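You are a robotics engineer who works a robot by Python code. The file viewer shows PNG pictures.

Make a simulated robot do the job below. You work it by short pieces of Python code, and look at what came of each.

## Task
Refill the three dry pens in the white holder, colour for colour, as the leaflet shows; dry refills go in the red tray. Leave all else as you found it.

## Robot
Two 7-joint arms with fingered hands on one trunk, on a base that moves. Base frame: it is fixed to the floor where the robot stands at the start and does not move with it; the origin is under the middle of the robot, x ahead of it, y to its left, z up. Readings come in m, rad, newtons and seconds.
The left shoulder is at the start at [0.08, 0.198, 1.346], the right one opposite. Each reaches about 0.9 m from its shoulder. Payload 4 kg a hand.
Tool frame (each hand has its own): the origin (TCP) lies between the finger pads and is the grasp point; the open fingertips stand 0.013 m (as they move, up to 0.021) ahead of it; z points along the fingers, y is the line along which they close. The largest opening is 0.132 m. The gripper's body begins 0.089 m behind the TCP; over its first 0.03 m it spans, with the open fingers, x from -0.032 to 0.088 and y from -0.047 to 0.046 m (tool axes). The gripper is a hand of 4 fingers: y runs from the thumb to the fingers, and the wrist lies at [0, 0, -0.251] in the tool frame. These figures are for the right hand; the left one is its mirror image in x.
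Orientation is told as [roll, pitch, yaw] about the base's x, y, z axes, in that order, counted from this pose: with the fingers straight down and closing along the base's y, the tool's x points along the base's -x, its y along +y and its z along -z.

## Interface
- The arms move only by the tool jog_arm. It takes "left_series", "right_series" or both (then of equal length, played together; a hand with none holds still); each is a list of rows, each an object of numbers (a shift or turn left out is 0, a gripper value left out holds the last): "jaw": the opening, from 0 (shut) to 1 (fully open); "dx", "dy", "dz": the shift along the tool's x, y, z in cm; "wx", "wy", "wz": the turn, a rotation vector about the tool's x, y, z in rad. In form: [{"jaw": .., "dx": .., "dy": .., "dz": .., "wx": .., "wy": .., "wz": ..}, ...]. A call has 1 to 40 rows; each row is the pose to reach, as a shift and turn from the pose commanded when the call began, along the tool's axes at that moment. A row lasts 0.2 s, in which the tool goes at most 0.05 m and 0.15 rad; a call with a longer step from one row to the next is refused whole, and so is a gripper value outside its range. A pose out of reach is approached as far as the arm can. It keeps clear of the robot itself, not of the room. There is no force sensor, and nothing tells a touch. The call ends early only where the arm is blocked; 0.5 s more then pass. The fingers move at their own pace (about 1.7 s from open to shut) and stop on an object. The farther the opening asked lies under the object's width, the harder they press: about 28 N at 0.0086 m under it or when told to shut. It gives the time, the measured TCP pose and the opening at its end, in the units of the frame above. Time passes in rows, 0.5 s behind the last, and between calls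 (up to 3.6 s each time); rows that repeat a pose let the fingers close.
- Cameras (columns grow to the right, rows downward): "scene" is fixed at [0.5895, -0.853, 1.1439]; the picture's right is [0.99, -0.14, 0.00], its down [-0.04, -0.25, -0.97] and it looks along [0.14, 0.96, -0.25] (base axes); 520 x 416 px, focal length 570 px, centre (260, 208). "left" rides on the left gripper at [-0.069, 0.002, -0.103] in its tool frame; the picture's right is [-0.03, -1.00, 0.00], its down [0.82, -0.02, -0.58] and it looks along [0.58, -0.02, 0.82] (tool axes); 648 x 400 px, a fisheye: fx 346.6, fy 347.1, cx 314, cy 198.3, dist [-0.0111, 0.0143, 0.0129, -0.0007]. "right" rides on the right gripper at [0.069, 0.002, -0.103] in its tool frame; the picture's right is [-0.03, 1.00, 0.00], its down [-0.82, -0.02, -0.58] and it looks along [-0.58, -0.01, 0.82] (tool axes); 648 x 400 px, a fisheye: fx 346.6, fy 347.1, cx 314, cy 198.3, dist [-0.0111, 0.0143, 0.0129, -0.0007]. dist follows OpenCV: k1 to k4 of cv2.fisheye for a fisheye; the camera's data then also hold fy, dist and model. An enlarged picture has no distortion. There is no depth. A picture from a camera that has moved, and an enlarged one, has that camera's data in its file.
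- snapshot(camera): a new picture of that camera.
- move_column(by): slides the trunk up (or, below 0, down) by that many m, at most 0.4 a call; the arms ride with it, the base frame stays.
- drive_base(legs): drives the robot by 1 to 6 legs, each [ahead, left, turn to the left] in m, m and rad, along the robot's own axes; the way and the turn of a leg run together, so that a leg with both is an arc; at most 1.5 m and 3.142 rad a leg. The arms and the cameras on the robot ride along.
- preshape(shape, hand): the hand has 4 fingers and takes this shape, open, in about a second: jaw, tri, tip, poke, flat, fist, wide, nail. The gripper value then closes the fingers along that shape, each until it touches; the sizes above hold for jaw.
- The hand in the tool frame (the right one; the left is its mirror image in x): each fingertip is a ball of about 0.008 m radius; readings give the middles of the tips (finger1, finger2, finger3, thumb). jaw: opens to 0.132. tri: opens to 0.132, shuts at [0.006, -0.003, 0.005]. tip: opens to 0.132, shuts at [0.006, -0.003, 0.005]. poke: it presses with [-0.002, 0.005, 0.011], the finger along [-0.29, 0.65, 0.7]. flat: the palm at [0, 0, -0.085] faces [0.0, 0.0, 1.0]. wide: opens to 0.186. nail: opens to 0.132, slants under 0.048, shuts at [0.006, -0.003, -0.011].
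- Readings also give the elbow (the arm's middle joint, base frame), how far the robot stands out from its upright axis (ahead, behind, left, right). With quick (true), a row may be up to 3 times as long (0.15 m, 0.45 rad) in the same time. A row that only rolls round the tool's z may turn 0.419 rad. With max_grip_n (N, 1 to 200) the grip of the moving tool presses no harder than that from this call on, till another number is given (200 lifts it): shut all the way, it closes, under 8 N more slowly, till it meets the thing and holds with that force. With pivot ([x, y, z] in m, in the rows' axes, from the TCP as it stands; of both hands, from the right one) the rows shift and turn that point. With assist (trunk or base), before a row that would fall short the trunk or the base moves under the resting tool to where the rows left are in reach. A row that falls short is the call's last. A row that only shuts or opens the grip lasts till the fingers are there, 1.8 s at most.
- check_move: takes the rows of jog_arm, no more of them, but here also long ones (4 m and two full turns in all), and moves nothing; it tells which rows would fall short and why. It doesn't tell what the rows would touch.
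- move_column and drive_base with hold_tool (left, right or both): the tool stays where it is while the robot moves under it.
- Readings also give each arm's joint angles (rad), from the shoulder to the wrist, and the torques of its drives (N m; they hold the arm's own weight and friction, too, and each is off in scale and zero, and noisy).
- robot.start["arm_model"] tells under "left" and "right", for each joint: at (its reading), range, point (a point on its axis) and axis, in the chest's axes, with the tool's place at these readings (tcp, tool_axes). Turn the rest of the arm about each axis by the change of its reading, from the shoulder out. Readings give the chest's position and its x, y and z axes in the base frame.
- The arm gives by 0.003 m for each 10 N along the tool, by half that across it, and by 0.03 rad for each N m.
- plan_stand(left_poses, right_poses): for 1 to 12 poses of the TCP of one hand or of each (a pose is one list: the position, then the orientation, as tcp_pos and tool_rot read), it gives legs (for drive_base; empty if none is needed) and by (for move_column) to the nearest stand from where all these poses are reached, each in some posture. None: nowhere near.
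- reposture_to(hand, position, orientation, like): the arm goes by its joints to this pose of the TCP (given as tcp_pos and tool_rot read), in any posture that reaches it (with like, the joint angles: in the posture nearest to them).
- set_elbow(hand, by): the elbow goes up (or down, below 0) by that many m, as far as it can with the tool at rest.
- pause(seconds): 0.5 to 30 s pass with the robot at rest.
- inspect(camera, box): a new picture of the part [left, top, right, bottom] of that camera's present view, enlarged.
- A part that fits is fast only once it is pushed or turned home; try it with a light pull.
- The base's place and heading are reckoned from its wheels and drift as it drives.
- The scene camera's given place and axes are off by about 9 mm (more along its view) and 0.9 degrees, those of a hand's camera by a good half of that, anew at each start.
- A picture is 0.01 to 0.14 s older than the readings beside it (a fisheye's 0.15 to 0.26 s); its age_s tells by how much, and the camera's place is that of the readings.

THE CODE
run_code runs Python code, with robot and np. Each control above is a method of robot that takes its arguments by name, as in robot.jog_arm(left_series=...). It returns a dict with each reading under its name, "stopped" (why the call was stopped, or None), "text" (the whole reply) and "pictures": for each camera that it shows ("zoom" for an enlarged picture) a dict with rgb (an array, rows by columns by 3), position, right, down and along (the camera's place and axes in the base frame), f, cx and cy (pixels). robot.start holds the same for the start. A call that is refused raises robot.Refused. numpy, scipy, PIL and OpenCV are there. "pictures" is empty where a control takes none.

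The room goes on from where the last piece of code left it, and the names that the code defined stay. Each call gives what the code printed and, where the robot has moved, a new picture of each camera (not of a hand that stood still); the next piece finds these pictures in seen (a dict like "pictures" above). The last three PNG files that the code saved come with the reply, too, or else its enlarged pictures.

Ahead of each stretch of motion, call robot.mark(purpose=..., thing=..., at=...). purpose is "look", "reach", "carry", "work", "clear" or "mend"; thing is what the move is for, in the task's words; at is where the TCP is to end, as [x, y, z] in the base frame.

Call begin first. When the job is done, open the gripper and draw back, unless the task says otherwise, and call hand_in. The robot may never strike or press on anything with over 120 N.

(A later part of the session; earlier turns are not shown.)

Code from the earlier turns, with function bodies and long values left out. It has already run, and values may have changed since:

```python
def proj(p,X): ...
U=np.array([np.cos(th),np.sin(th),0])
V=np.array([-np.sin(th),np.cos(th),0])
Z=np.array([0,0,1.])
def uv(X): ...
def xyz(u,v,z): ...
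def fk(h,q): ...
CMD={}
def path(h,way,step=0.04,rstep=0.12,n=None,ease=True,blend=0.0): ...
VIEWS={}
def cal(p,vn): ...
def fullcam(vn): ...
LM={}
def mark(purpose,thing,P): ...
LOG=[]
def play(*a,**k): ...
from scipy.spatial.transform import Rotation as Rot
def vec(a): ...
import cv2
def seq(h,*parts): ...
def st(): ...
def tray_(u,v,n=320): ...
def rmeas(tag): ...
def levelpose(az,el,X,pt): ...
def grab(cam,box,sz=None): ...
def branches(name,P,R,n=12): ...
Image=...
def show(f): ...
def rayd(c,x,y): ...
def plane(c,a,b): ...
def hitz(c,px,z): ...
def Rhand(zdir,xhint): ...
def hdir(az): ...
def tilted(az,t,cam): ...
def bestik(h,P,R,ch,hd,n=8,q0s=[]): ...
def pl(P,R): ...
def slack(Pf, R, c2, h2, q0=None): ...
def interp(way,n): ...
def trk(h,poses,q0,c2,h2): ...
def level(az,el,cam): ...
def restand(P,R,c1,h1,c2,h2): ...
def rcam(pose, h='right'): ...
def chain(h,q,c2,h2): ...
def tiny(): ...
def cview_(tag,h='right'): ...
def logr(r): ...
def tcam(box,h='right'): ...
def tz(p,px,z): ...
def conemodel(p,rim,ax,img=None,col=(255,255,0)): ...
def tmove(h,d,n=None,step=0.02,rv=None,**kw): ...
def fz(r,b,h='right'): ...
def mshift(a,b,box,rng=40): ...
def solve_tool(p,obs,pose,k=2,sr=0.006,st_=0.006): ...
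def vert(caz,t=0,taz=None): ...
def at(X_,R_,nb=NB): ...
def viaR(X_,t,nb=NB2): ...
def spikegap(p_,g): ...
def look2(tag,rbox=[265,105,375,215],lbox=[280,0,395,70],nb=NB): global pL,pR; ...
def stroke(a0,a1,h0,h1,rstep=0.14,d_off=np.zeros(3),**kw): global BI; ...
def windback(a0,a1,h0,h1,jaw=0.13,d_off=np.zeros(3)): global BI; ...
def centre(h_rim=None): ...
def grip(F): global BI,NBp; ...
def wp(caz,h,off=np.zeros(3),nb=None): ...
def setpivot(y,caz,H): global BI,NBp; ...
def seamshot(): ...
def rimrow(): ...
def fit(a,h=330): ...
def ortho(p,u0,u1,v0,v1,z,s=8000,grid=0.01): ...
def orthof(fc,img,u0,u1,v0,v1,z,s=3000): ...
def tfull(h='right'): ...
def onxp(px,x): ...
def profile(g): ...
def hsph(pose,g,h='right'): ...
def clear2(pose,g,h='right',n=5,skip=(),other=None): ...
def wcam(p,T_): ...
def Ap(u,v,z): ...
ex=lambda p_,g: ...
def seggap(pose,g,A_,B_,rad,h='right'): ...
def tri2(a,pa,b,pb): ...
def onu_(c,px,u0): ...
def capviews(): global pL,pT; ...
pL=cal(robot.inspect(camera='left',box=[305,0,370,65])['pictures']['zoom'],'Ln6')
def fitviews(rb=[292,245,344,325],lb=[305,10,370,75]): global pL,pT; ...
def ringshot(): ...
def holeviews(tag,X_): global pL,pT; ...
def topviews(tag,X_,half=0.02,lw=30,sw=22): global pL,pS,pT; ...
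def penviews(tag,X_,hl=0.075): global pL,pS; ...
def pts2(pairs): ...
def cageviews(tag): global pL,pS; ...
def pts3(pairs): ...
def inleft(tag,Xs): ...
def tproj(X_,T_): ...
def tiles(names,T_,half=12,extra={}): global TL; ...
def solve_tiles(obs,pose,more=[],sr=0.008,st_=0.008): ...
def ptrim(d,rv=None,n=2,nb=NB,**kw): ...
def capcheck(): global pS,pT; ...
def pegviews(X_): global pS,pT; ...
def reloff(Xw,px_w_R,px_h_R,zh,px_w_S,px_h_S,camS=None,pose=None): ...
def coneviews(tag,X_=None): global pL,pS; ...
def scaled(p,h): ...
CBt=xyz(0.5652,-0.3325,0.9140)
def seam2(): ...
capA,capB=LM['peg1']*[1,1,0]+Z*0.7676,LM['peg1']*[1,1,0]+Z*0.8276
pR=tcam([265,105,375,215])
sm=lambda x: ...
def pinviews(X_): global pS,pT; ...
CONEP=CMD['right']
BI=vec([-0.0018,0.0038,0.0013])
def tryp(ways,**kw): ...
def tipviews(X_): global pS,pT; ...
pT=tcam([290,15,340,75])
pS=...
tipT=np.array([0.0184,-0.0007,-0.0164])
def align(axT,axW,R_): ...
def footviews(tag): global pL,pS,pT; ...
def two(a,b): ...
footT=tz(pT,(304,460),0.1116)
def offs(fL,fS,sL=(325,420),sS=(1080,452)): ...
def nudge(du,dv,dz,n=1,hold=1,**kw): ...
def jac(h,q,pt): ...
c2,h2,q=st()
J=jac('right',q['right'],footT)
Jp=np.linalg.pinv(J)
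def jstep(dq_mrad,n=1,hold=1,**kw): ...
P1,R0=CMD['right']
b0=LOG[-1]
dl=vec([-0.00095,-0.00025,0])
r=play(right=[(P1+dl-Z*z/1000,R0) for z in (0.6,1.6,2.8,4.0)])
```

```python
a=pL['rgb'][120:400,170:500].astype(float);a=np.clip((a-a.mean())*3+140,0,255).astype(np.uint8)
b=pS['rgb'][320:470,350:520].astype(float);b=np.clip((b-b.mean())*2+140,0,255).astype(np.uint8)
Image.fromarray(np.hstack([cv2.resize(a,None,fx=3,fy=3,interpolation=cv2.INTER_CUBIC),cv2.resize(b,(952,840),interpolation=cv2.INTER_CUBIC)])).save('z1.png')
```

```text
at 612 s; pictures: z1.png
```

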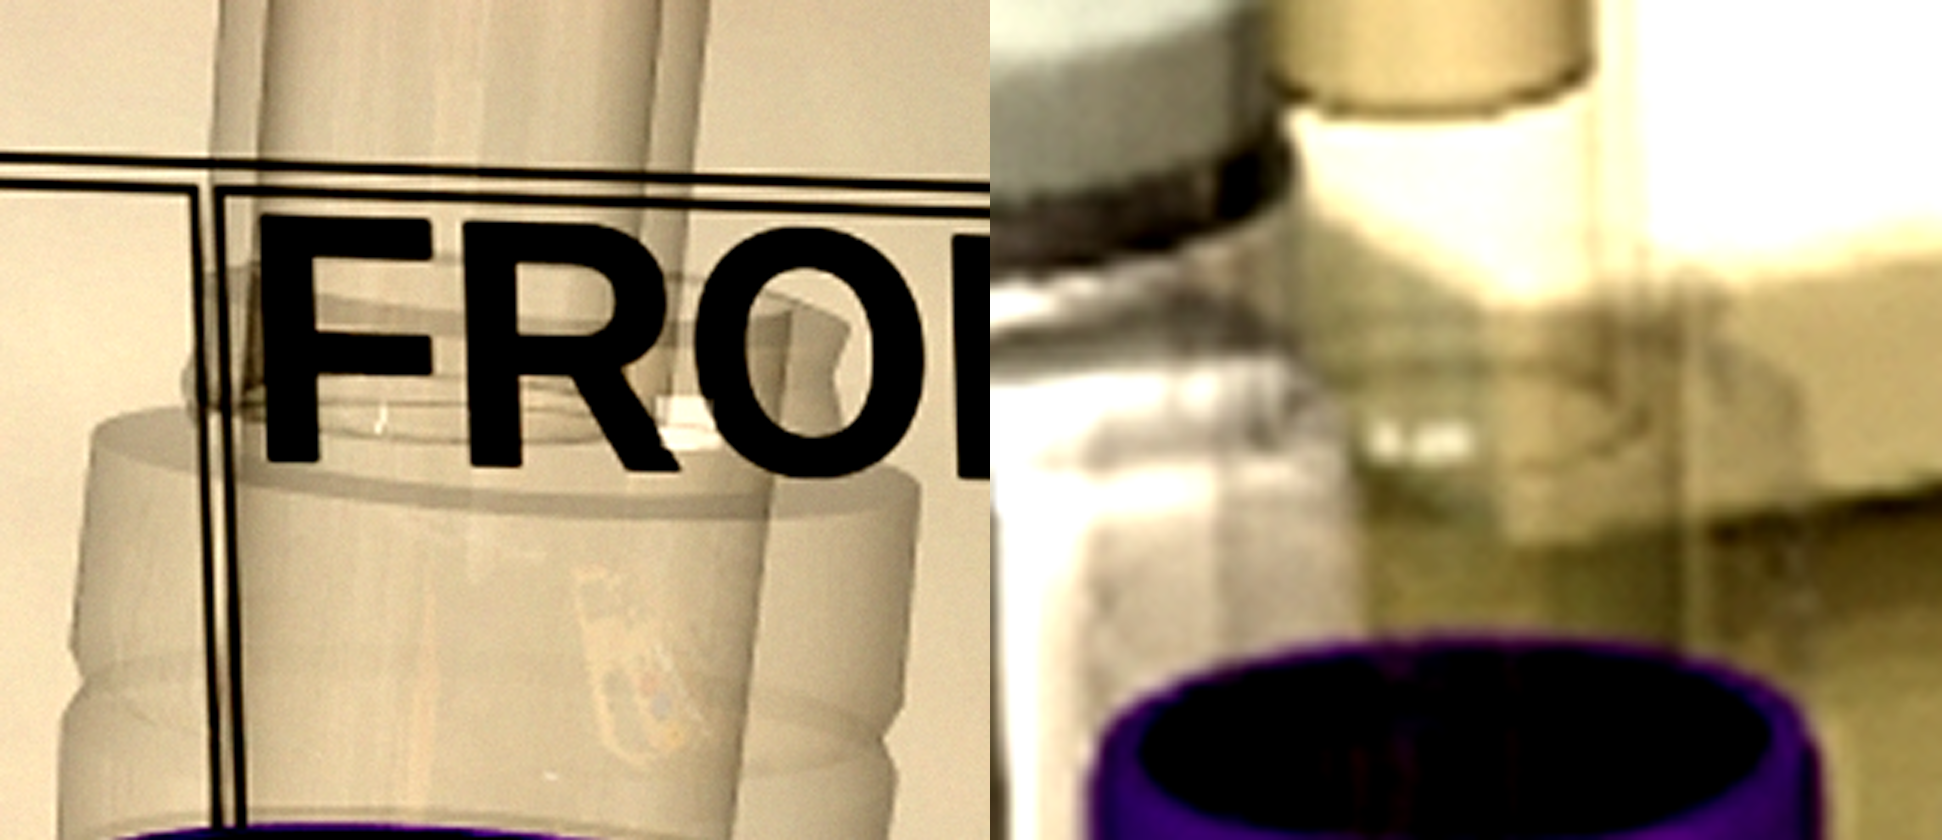

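```python
d_=offs((317,257),(1078.3,395),sS=(1081,452))
P1,R0=CMD['right'];b0=LOG[-1]
dl=vec([-0.0003,-0.0008,0])
r=play(right=[(P1+dl-Z*z/1000,R0) for z in (-0.3,0.2,1.2,2.6)]);print(fz(r,b0))
def mouthzoom():
    a=pL['rgb'][120:460,170:500].astype(float);a=np.clip((a-a[:250].mean())*2.5+140,0,255).astype(np.uint8)
    Image.fromarray(np.hstack([cv2.resize(a,(629,648),interpolation=cv2.INTER_CUBIC),pS['rgb'][:,250:650],pT['rgb'][:,100:550]])).save('z1.png')
footviews('Lp11');mouthzoom()
```

```text
lateral [0.21 0.68] above mouth -1.87 1.65 0.82
right t 612.9 uvz [ 0.5628 -0.3495  1.0238] err mm(uvz) [-4.2  4.6  0.6] rot err [-0.003 -0.011 -0.002] gap 0.0
  tips [[0.0182, 0.0061, -0.011], [-0.0178, 0.0063, -0.0111], [-0.018, -0.0061, -0.0122], [0.0177, -0.0078, -0.0115]] 
  q [-0.288, -0.949, 1.587, 1.377, 1.042, -2.553, 1.312] chest [0.2723, -0.1434, 1.3876]
[ 0.23 -0.75 -0.27  0.59  0.03  0.09  0.06]
left true [ 0.5736 -0.3319  0.8443]
at 613 s; pictures: scene, right, z1.png
```

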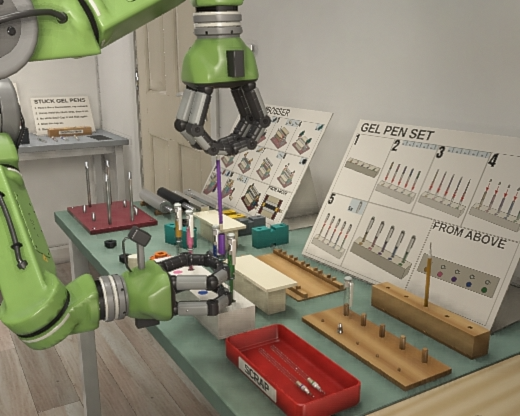

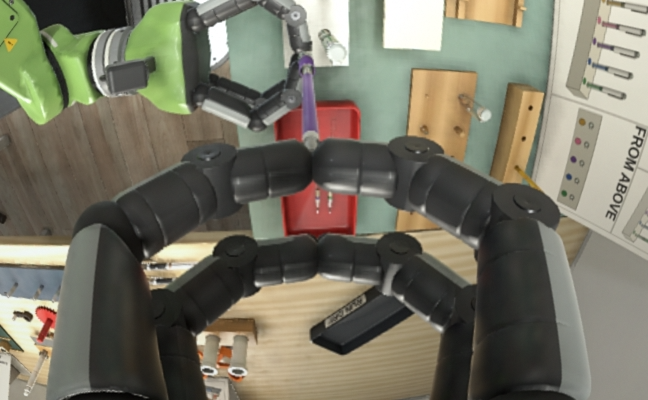

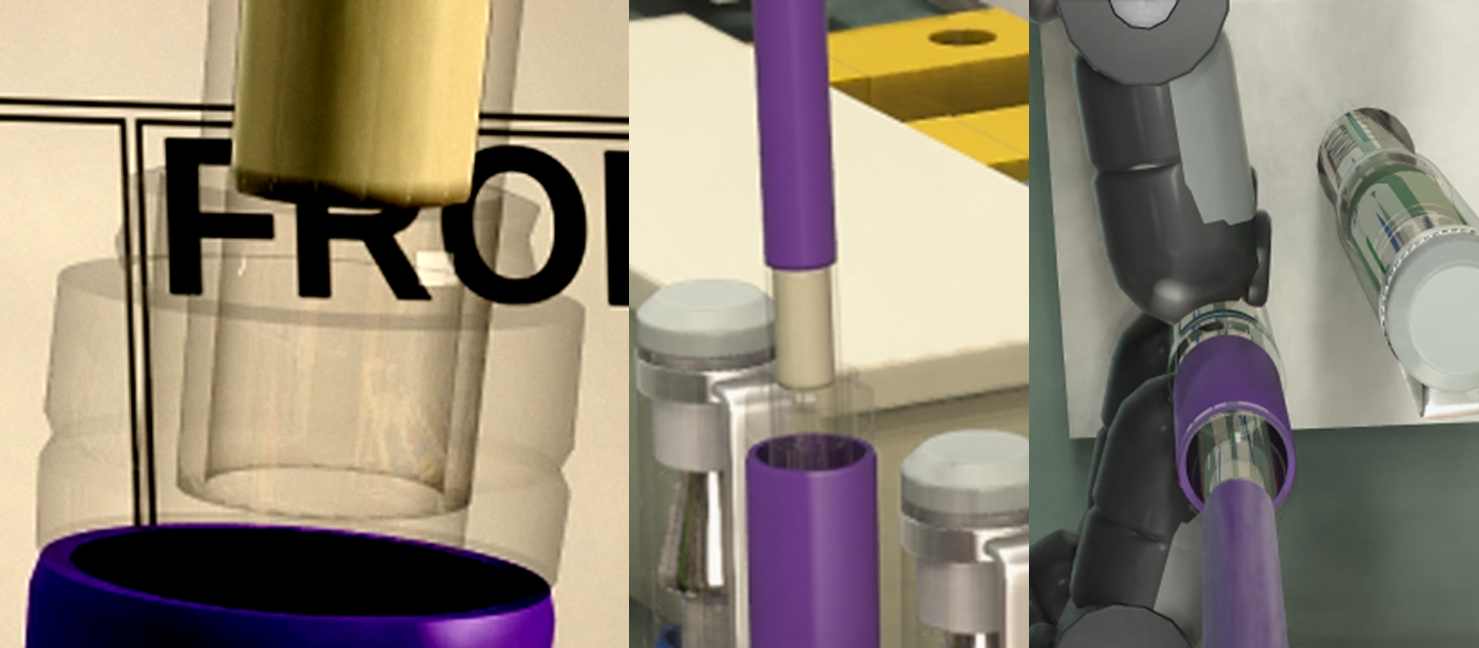

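```python
P1,R0=CMD['right'];b0=LOG[-1]
Pd,Rd=wp(90,12.2);TIPC=Pd+Rd@np.array([0.0179,-0.0013,-0.0164])
T1=P1+R0@tipT;print('to go',np.round([(TIPC-T1)@U*1e3,(TIPC-T1)@V*1e3,(TIPC-T1)[2]*1e3],1))
tg=at(TIPC+Z*0.004,R0,tipT)
po=path('right',[tg],step=0.014)
r=play(right=po+[po[-1]]);print(fz(r,b0))
def seatviews():
    global pL,pS,pT
    pL=robot.inspect(camera='left',box=[310,0,376,66])['pictures']['zoom'];pT=tcam([265,105,375,215])
    b=robot.inspect(camera='left',box=[295,270,345,320])['pictures']['zoom']['rgb']
    Image.fromarray(np.hstack([pL['rgb'],b,pT['rgb']])).save('z1.png')
seatviews()
```

```text
to go [   0.7   -0.1 -110.1]
right t 615.6 uvz [ 0.5648 -0.3516  0.9176] err mm(uvz) [-2.9  2.6  0.5] rot err [-0.001 -0.012 -0.001] gap 0.0
  tips [[0.0182, 0.0061, -0.011], [-0.0178, 0.0063, -0.0111], [-0.018, -0.0061, -0.0122], [0.0177, -0.0078, -0.0115]] 
  q [-0.283, -0.791, 1.204, 1.403, 0.784, -2.187, 1.047] chest [0.2722, -0.1434, 1.3876]
[ 0.    0.01 -0.95 -0.01  0.02 -0.05 -0.04]
at 616 s; pictures: scene, right, left, z1.png
```

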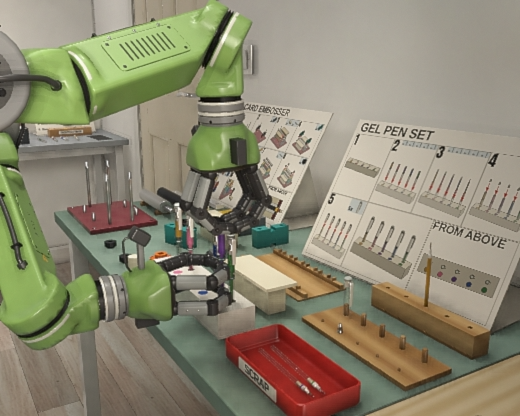

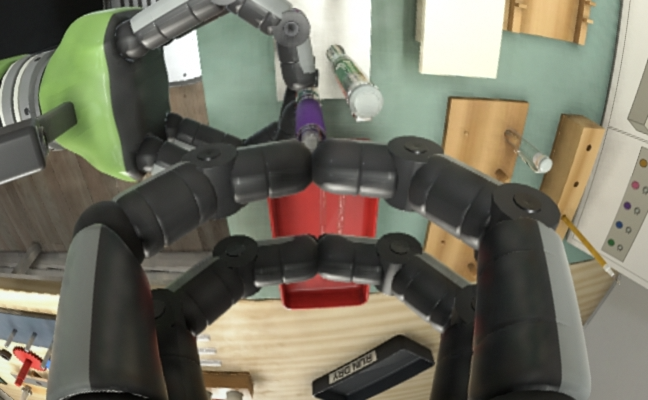

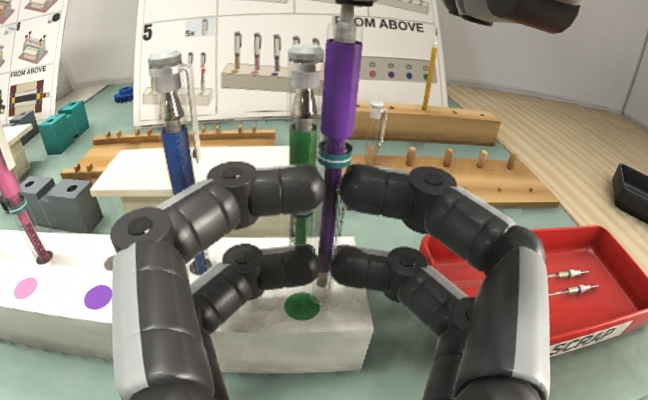

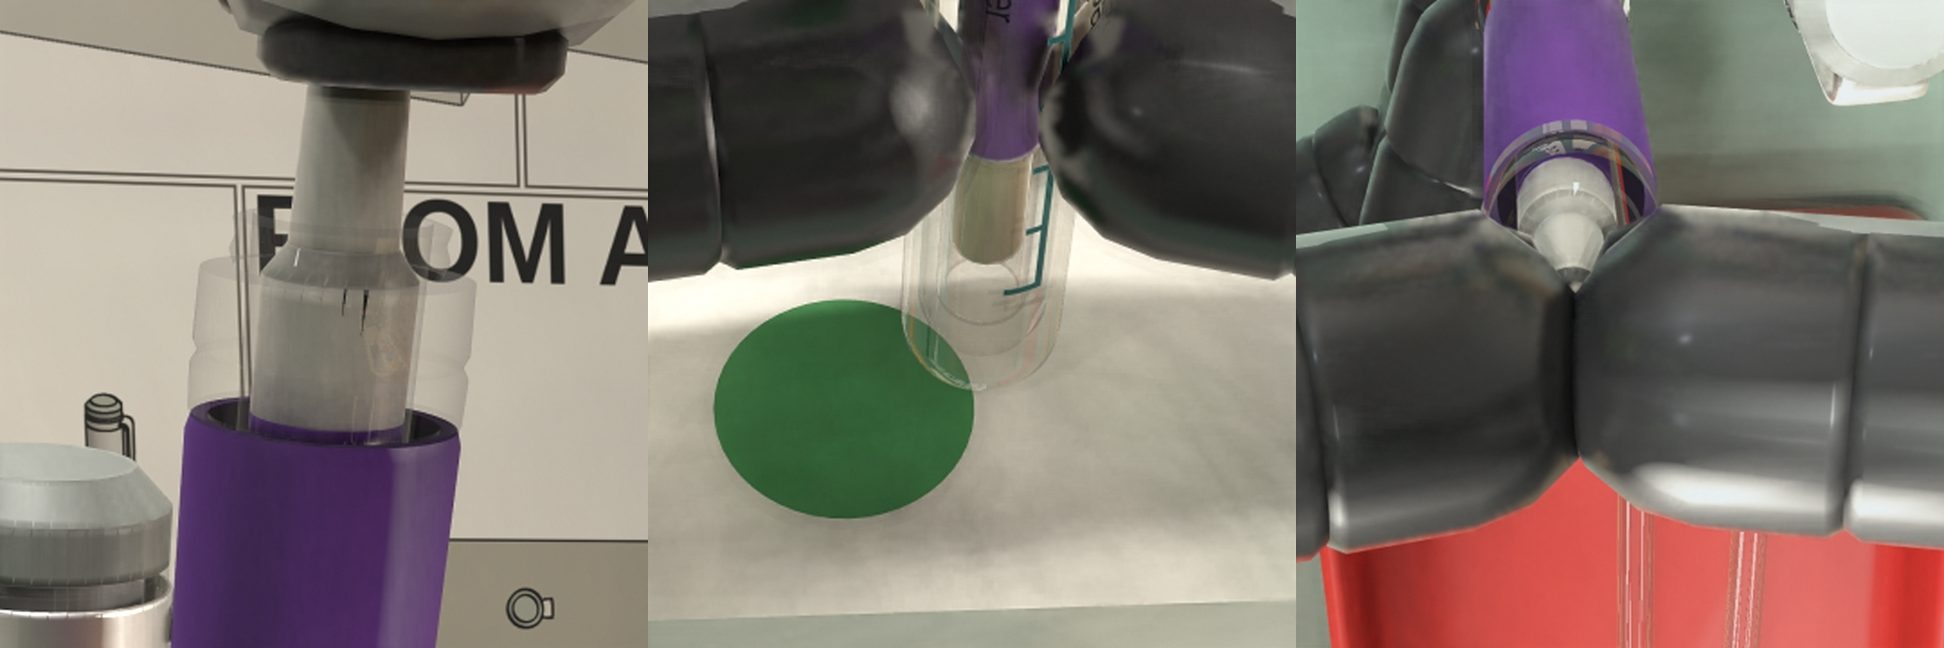

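```python
mark('work','new purple refill',CMD['right'][0]-Z*0.0035)
P1,R0=CMD['right'];b0=LOG[-1]
r=play(right=[(P1-Z*z/1000,R0) for z in (1.2,2.4,3.5,3.5)]);print(fz(r,b0),fz(r,b0,'left'))
seatviews()
```

```text
right t 616.6 uvz [ 0.565  -0.3498  0.9155] err mm(uvz) [-2.7  4.4  1.9] rot err [ 0.    -0.012 -0.002] gap 0.0
  tips [[0.0182, 0.0061, -0.011], [-0.0178, 0.0063, -0.0111], [-0.018, -0.0061, -0.0122], [0.0192, -0.0067, -0.0104]] 
  q [-0.283, -0.789, 1.196, 1.403, 0.78, -2.176, 1.04] chest [0.2721, -0.1434, 1.3876]
[ 0.1  -0.78 -1.05 -0.95 -0.02 -0.07 -0.01] [-0.09  1.15  0.35  0.43 -0.31  0.08 -0.01]
at 617 s; pictures: scene, z1.png
```

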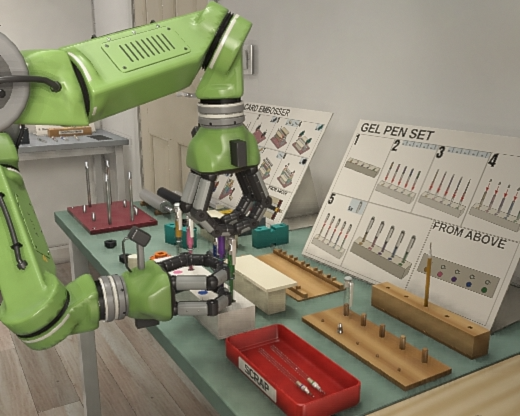

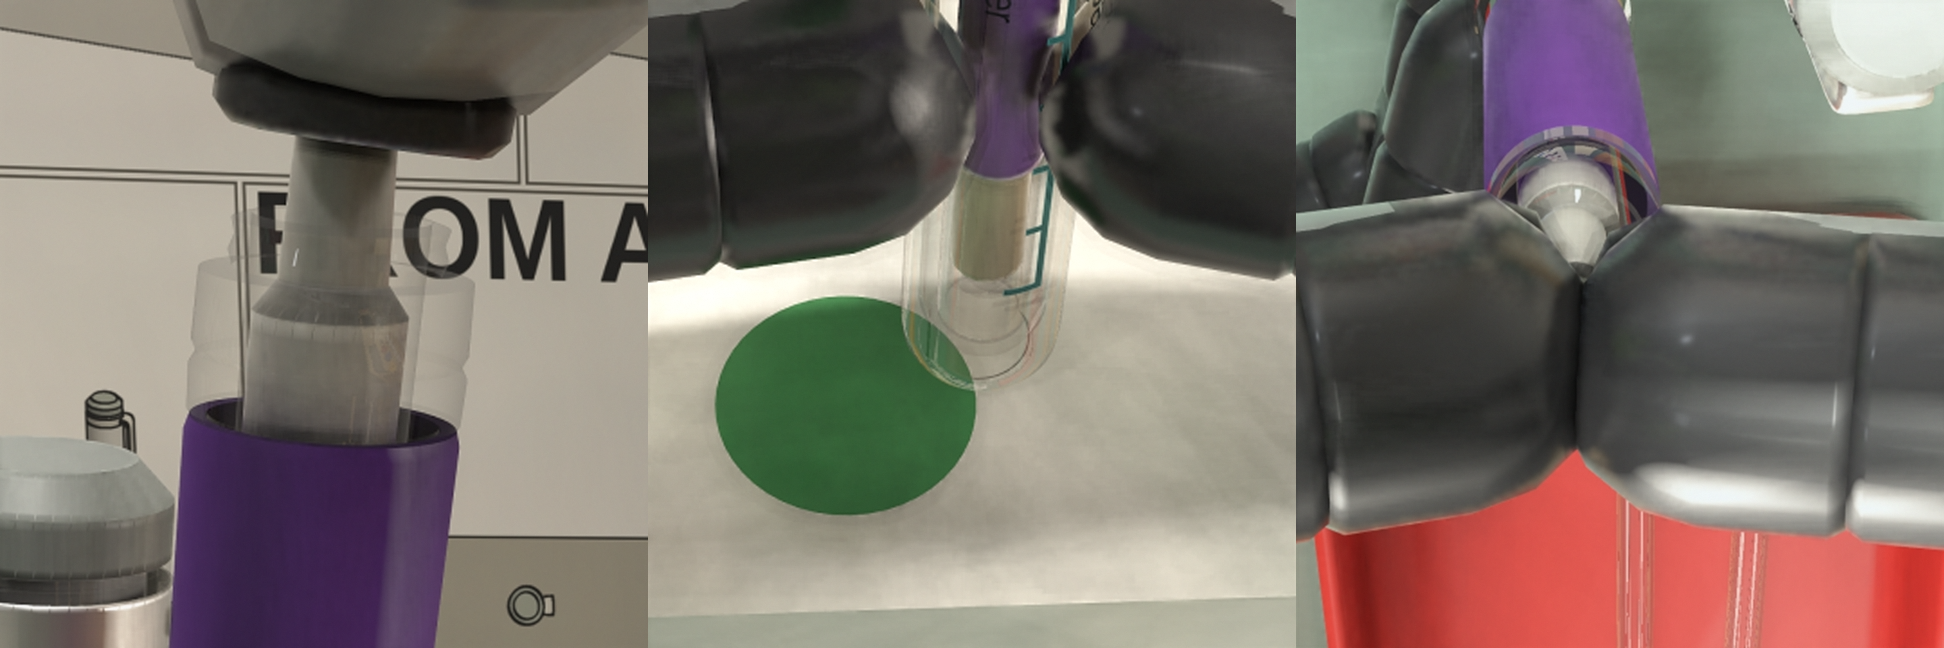

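```python
P1,R0=CMD['right'];mark('clear','new purple refill',P1+Z*0.03)
r=play(right=[CMD['right']],rjaw=0.13,quiet=True)
tg=(CONEP[0]+vec([0.0021,0,0.003]),CONEP[1])
way=[(P1+Z*0.024,R0),at(xyz(0.60,-0.37,0.945)-BI,vert(62)),at(xyz(0.688,-0.428,0.84)-BI,vert(3)),(tg[0]+Z*0.022,tg[1])]
po=seq('right',(way,dict(step=0.04,rstep=0.135,blend=0.5)),([tg],dict(step=0.011)))
print(len(po),[min(clear2((p+BI,R_),17,n=1,skip=('board','table'),other=(VIEWS['Lp5']['fit'],6,'left')).values()) for p,R_ in po],[seggap((p+BI,R_),17,CBt-Z*0.02,CBt+Z*0.0174,0.003) for p,R_ in po][:8],min(seggap((p+BI,R_),17,capA,capB,0.008) for p,R_ in po))
mark('reach','purple cone',tg[0])
r=play(right=po+[po[-1]])
pT=tcam([265,105,375,215]);Image.fromarray(pT['rgb']).save('z1.png')
```

```text
19 [22.6, 35.0, 39.5, 39.6, 39.5, 39.1, 32.0, 25.4, 27.0, 32.2, 30.8, 39.7, 53.0, 42.3, 37.2, 33.8, 31.9, 30.0, 28.7] [5.9, 9.5, 9.5, 10.5, 16.1, 17.8, 18.6, 22.1] 23.5
right t 622.3 uvz [ 0.6826 -0.434   0.7706] err mm(uvz) [-1.4  3.1  3.2] rot err [-0.005 -0.009  0.   ] gap 0.0164
  tips [[0.0177, 0.0171, -0.0108], [-0.0174, 0.0167, -0.011], [-0.0177, -0.017, -0.0116], [0.0182, -0.0166, -0.0112]] 
  q [-0.023, -0.152, 0.864, 0.667, 0.485, -1.642, 2.066] chest [0.2731, -0.1423, 1.3855]
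at 622 s; pictures: scene, right, left, z1.png
```

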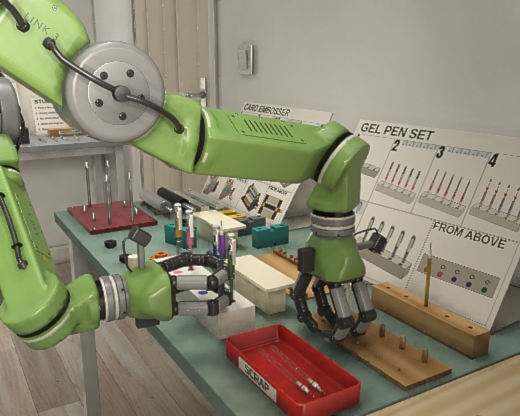

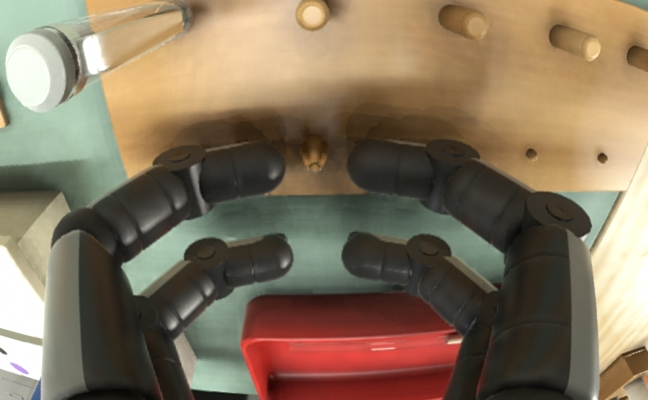

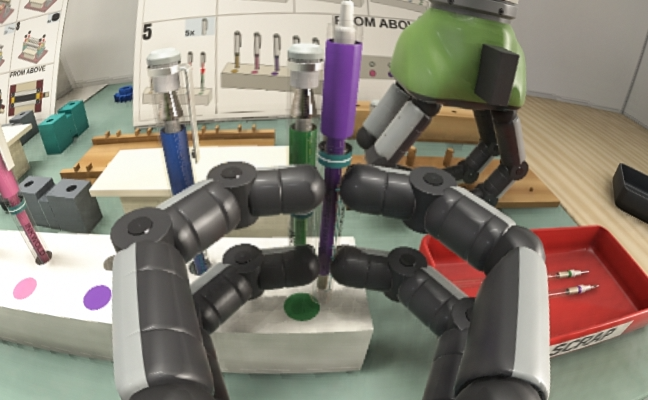

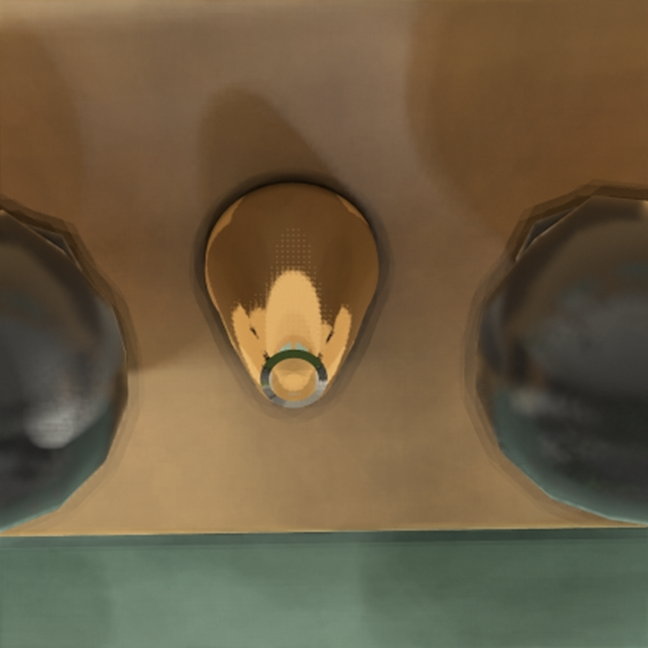

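```python
c_=tz(pT,(292,259),0.001);c2_=tz(pT,(294,379),0.001-0.0127);print(c_*1000,c2_*1000);b0=LOG[-1]
r=ptrim([c_[0]*1000-17.9,c_[1]*1000+0.7,3.9],n=2);print(fz(r,b0))
pT=tcam([265,105,375,215]);Image.fromarray(pT['rgb']).save('z1.png')
```

```text
[17.9508 -0.4305  1.    ] [ 17.646   -0.3496 -11.7   ]
right t 622.9 uvz [ 0.6824 -0.4354  0.7647] err mm(uvz) [-1.6  2.   1.2] rot err [-0.005 -0.009 -0.001] gap 0.0164
  tips [[0.0177, 0.0171, -0.0108], [-0.0174, 0.0167, -0.011], [-0.0177, -0.017, -0.0116], [0.0182, -0.0166, -0.0112]] 
  q [-0.019, -0.143, 0.848, 0.661, 0.478, -1.625, 2.056] chest [0.2732, -0.1422, 1.3855]
[ 0.32  0.34 -0.15  0.2   0.05  0.03 -0.02]
at 623 s; pictures: scene, right, z1.png
```

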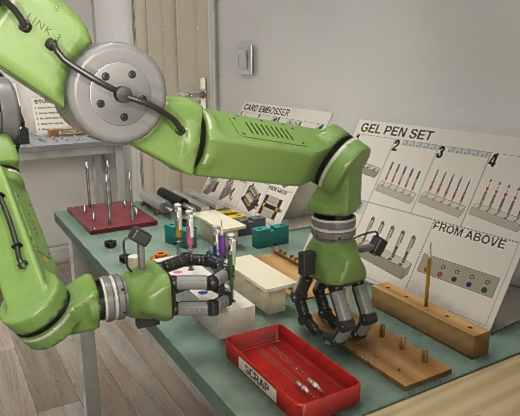

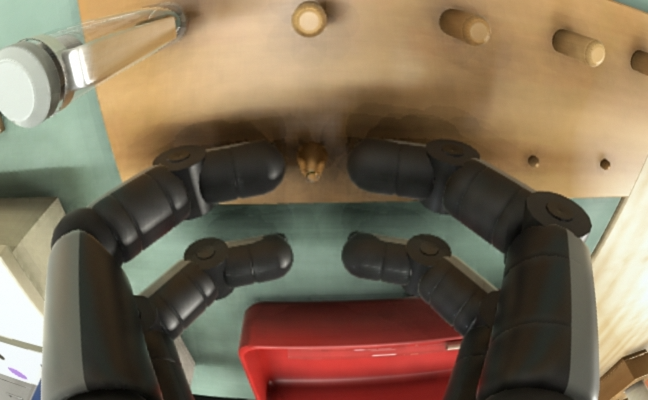

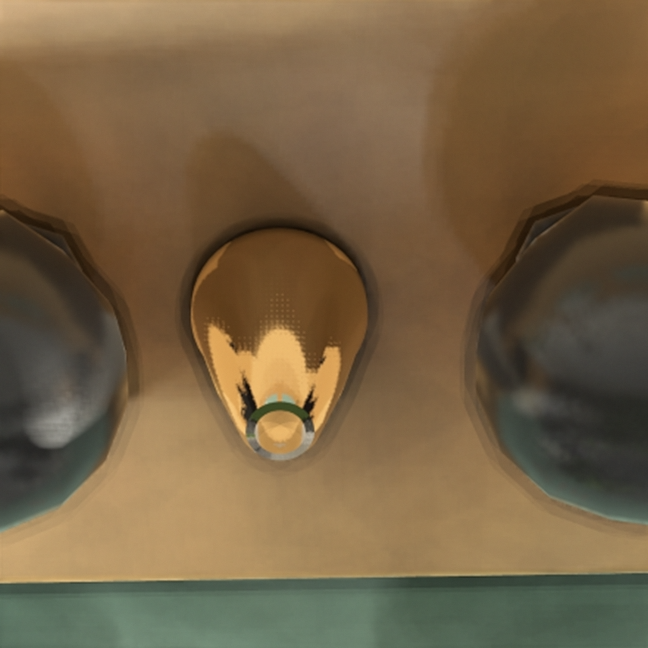

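```python
LM['pin4']=(LM['pin3']+LM['pin5'])/2;LM['peg4']=(LM['peg3']+LM['peg5'])/2
tiles(['pin1','pin3','pin4','pin5','peg2','peg3','peg4'],(CMD['right'][0]+vec([-0.002,0.003,0.002]),CMD['right'][1]))
```

```text
at 623 s; pictures: z1.png
```

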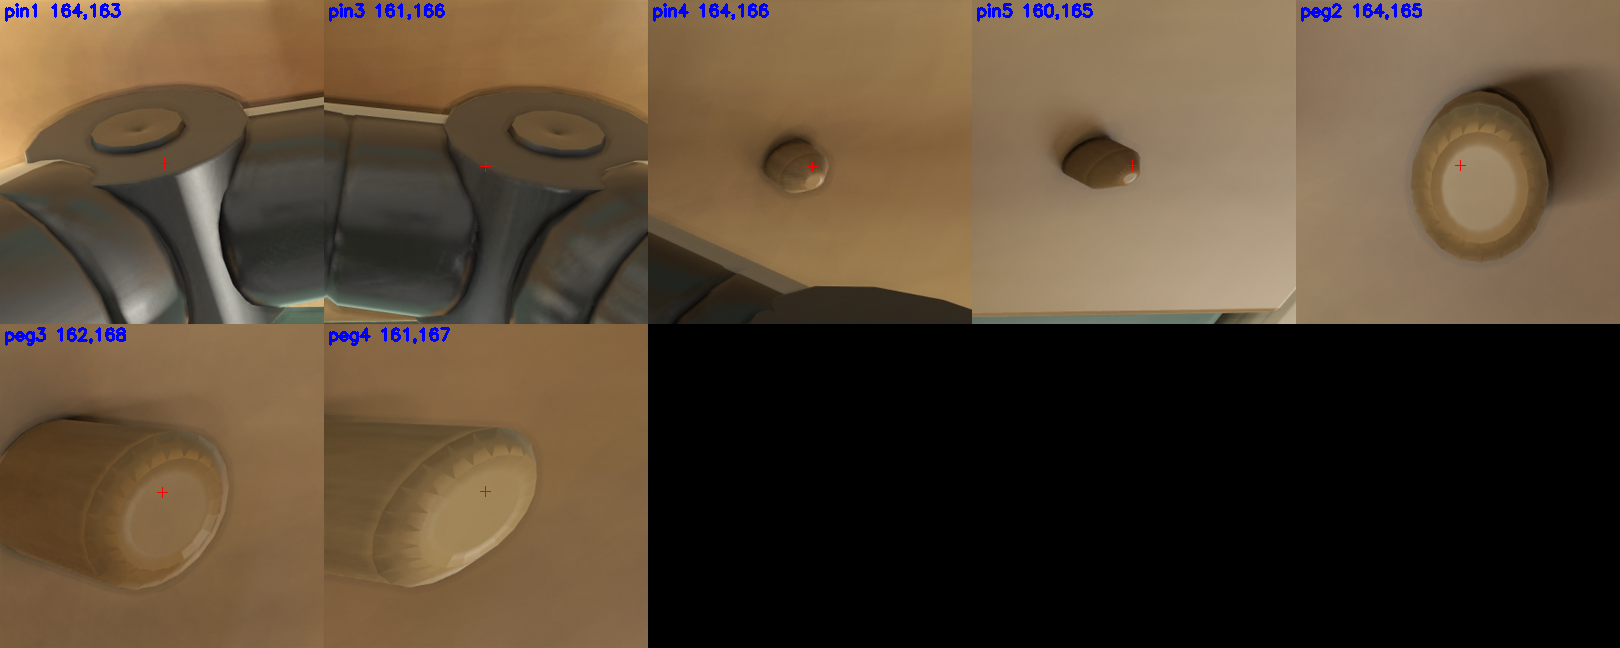

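```python
Tr=solve_tiles(dict(pin4=(166,180),pin5=(159,177),peg2=(184,187),peg3=(166,189),peg4=(149,186)),CMD['right'])
Xc=hitz(wcam(pT,Tr),(280,306),0.7676);print('rim',uv(Xc),'tool',(Tr[1].T@(Xc-Tr[0])*1000).round(1))
Xc=hitz(wcam(pT,Tr),(280,431),0.7676+0.0127);print('top',uv(Xc),'tool',(Tr[1].T@(Xc-Tr[0])*1000).round(1));tiny()
```

```text
pinch true [ 0.7012 -0.4335  0.7772] minus cmd [-0.8  3.9  2.5] rot [ 0.0013  0.0039 -0.0004] res [0.29 0.11 0.19 0.09 0.37]
rim [ 0.6997 -0.4324  0.7676] tool [16.4 -1.1 -1.6]
top [ 0.6994 -0.4324  0.7803] tool [ 16.2  -1.1 -14.3]
at 623 s; pictures: z0.png
```

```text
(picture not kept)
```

```python
b0=LOG[-1]
r=ptrim([-1.3,-0.3,1.2],n=1);print(fz(r,b0))
pa=tcam([265,105,375,215]);print(tz(pa,(280,290),-0.0025)*1000)
Image.fromarray(pa['rgb']).save('z1.png')
```

```text
right t 623.5 uvz [ 0.6813 -0.4345  0.7646] err mm(uvz) [-1.5  2.6  2.3] rot err [-0.004 -0.009  0.002] gap 0.0165
  tips [[0.0177, 0.0171, -0.0108], [-0.0174, 0.0167, -0.011], [-0.0177, -0.017, -0.0116], [0.0181, -0.0158, -0.0117]] 
  q [-0.021, -0.145, 0.848, 0.663, 0.476, -1.623, 2.056] chest [0.273, -0.1423, 1.3856]
[ 0.04  0.26 -0.48 -1.01 -0.1   0.    0.01]
[17.8668 -1.0872 -2.5   ]
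at 624 s; pictures: scene, z1.png
```

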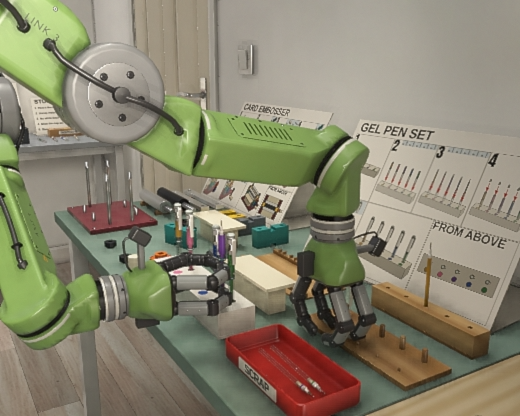

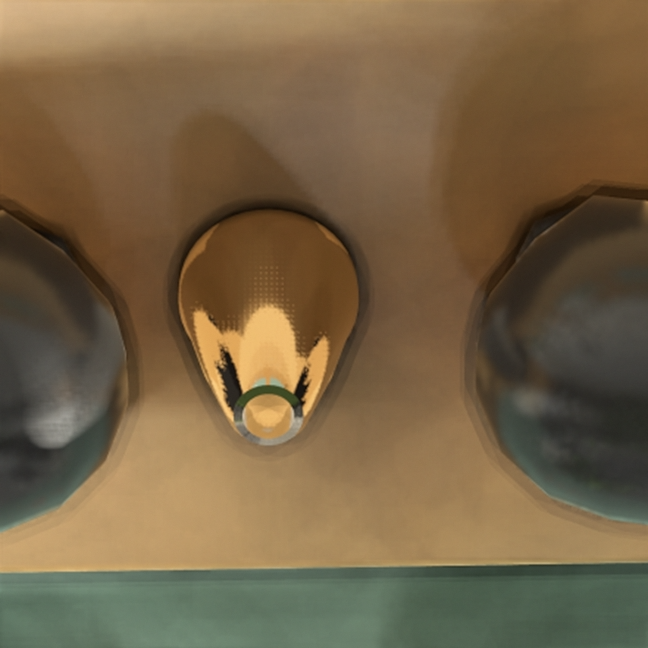

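```python
TIP=xyz(0.5655,-0.3331,0.9314);BI=vec([-0.0019,0.0042,0.0011]);cT=np.array([0.018,-0.0008,-0.0025])
tg=at(TIP+Z*0.004-BI,vert(0),cT)
mark('carry','purple cone',tg[0]-Z*0.016)
r=play(right=[CMD['right']],rjaw=0.0,max_grip_n=5,quiet=True);print((np.array(r['right_fingertips'])*1000).round(1).tolist())
pa=tcam([265,105,375,215])
P1,R0=CMD['right']
r=play(right=[(P1+Z*d/1000,R0) for d in (2.5,7,14)],quiet=True)
pb=tcam([265,105,375,215]);Image.fromarray(np.hstack([pa['rgb'],pb['rgb']])).save('z1.png')
way=[at(xyz(0.688,-0.428,0.84)-BI,vert(0),cT),at(xyz(0.645,-0.40,0.93)-BI,vert(0),cT),at(TIP+vec([0.012,-0.01,0.012])-BI,vert(0),cT),tg]
po=path('right',way,step=0.032,blend=0.7)
print(len(po),[min(clear2((p+BI,R_),2,n=1,skip=('board','table'),other=(VIEWS['Lp5']['fit'],6,'left')).values()) for p,R_ in po],[seggap((p+BI,R_),2,CBt-Z*0.02,TIP,0.003) for p,R_ in po][-8:],min(seggap((p+BI,R_),2,capA,capB,0.008) for p,R_ in po))
```

```text
[[18.2, 9.5, -10.8], [-18.2, 6.8, -10.3], [-17.8, -7.6, -10.7], [17.3, -12.4, -11.4]]
11 [33.1, 38.2, 56.8, 50.8, 45.2, 47.5, 45.6, 43.0, 39.7, 37.8, 35.9] [71.7, 56.2, 47.3, 33.2, 14.7, 15.3, 6.5, 3.9] 25.8
at 625 s; pictures: scene, right, z1.png
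```

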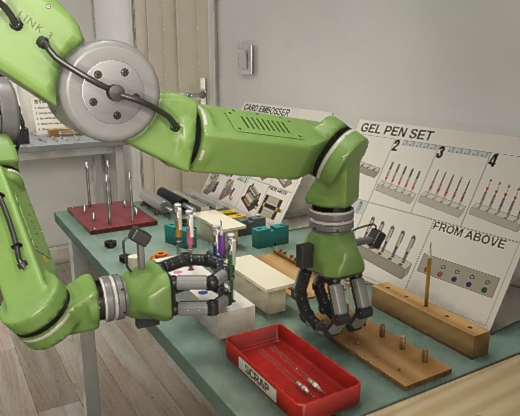

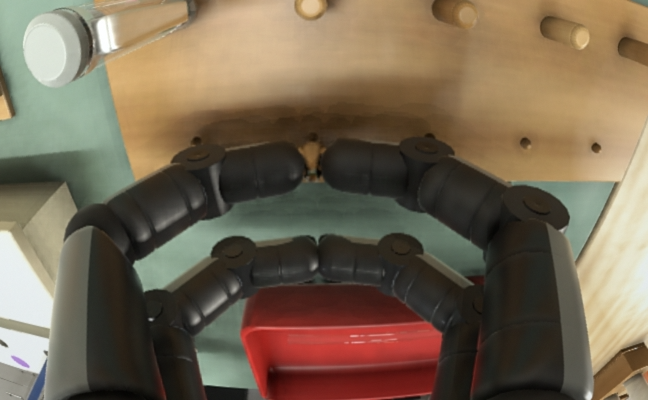

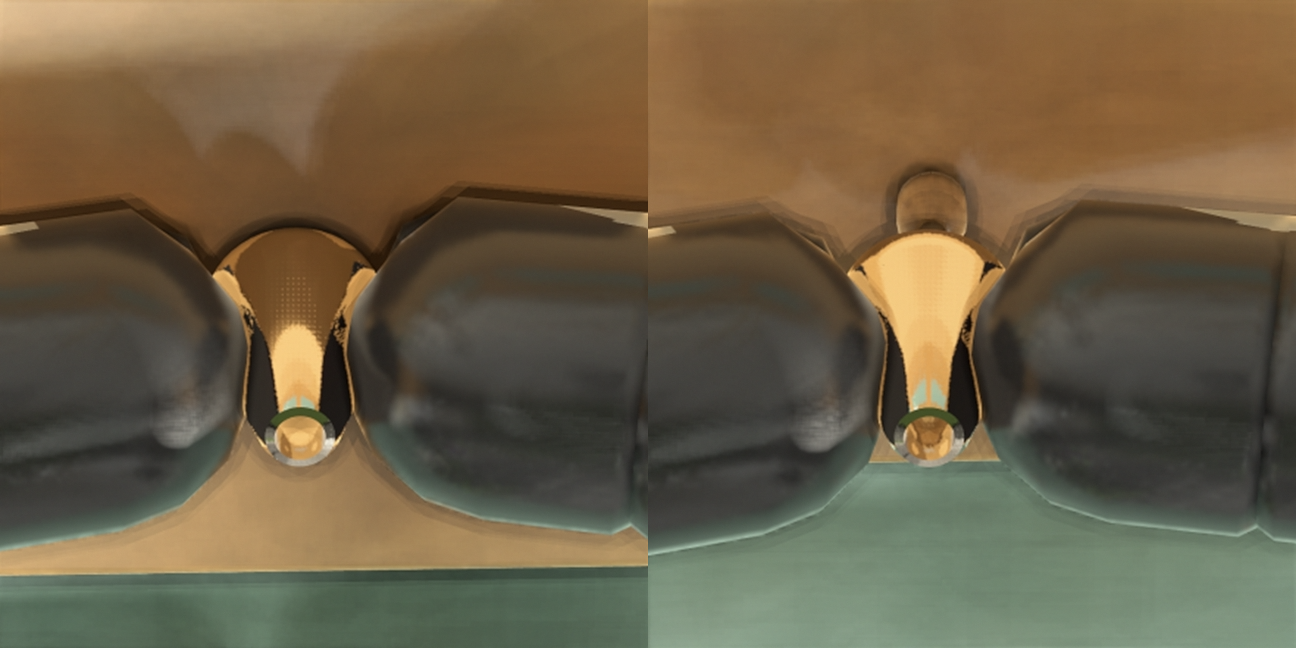

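```python
cT=tz(pb,(280,313),-0.0025);print(cT*1000)
tg=at(TIP+Z*0.0045-BI,vert(0),cT)
way=[at(xyz(0.688,-0.428,0.84)-BI,vert(0),cT),at(xyz(0.645,-0.40,0.932)-BI,vert(0),cT),at(TIP+vec([0.012,-0.01,0.013])-BI,vert(0),cT),tg]
po=path('right',way,step=0.03,blend=0.7)
r=play(right=po+[po[-1]])
def overviews():
    global pT,pS
    q_=proj(fullcam('S'),TIP);pS=scaled(cal(robot.inspect(camera='scene',box=[int(q_[0])-20,int(q_[1])-22,int(q_[0])+20,int(q_[1])+22])['pictures']['zoom'],'S'),648)
    pT=tcam([265,85,375,195]);Image.fromarray(np.hstack([pT['rgb'],pS['rgb']])).save('z1.png')
overviews()
```

```text
[16.4595 -1.1176 -2.5   ]
right t 628.4 uvz [ 0.5476 -0.3352  0.9311] err mm(uvz) [-3.3  3.2 -1.2] rot err [-0.004 -0.009  0.001] gap 0.0023
  tips [[0.0177, 0.0092, -0.0121], [-0.0178, 0.0065, -0.0116], [-0.0184, -0.0066, -0.0118], [0.0181, -0.0097, -0.0118]] 
  q [-0.377, -0.977, 1.541, 1.171, 0.735, -2.149, 2.67] chest [0.2719, -0.143, 1.3843]
at 628 s; pictures: scene, right, z1.png
```

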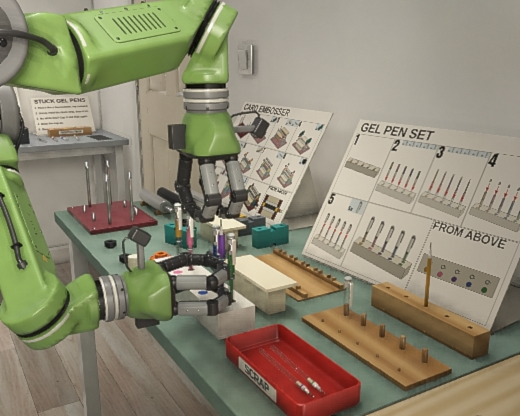

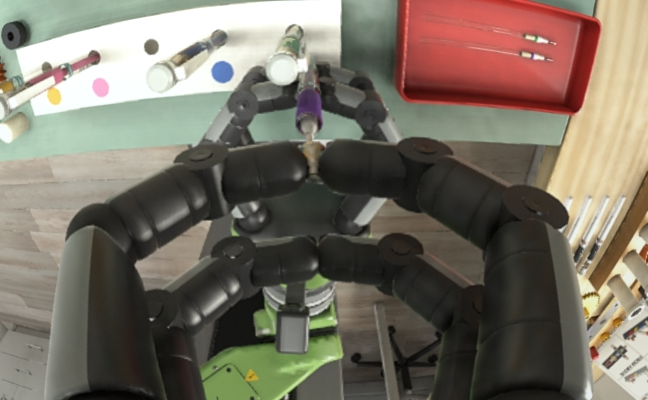

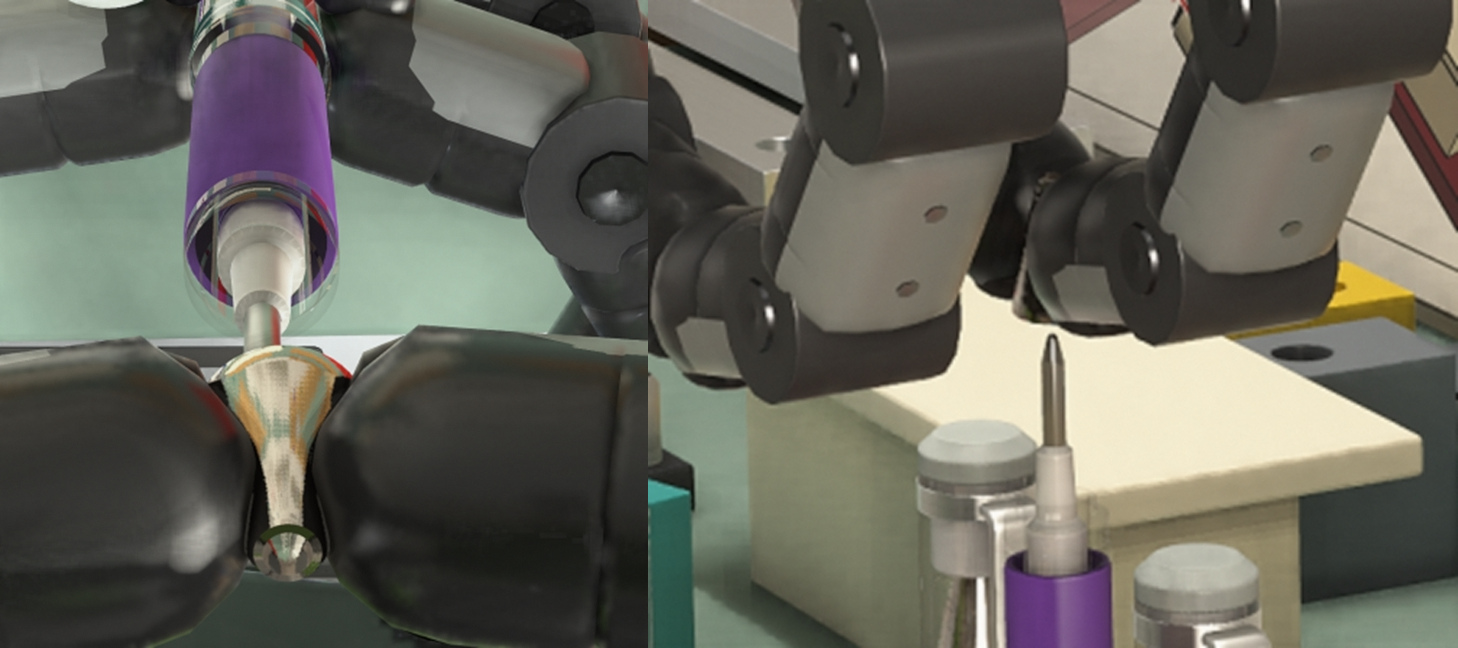

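```python
P1,R0=CMD['right'];b0=LOG[-1];dl=vec([-0.0004,0.0011,0])
r=play(right=[(P1+dl*s-Z*z/1000,R0) for s,z in ((0.7,1.5),(1,5),(1,9),(1,12),(1,13))],quiet=True);print(fz(r,b0))
pa=tcam([265,105,375,215])['rgb']
r=play(right=[CMD['right']],rjaw=0.13)
look2('Lp12',lbox=[285,0,400,70]);Image.fromarray(np.hstack([pa,pR['rgb'],pL['rgb']])).save('z1.png')
```

```text
[-0.65 -0.39  0.45  0.02  0.02 -0.05  0.06]
right t 631.5 uvz [ 0.5493 -0.3323  0.9193] err mm(uvz) [-1.2  5.1  0. ] rot err [-0.004 -0.009  0.001] gap 0.0161
  tips [[0.0183, 0.0163, -0.0106], [-0.0179, 0.0161, -0.011], [-0.0178, -0.0158, -0.0111], [0.0174, -0.0166, -0.0109]] 
  q [-0.38, -0.923, 1.459, 1.199, 0.733, -2.145, 2.672] chest [0.272, -0.143, 1.3843]
left true [ 0.5736 -0.3319  0.8443]
at 632 s; pictures: scene, right, z1.png
```

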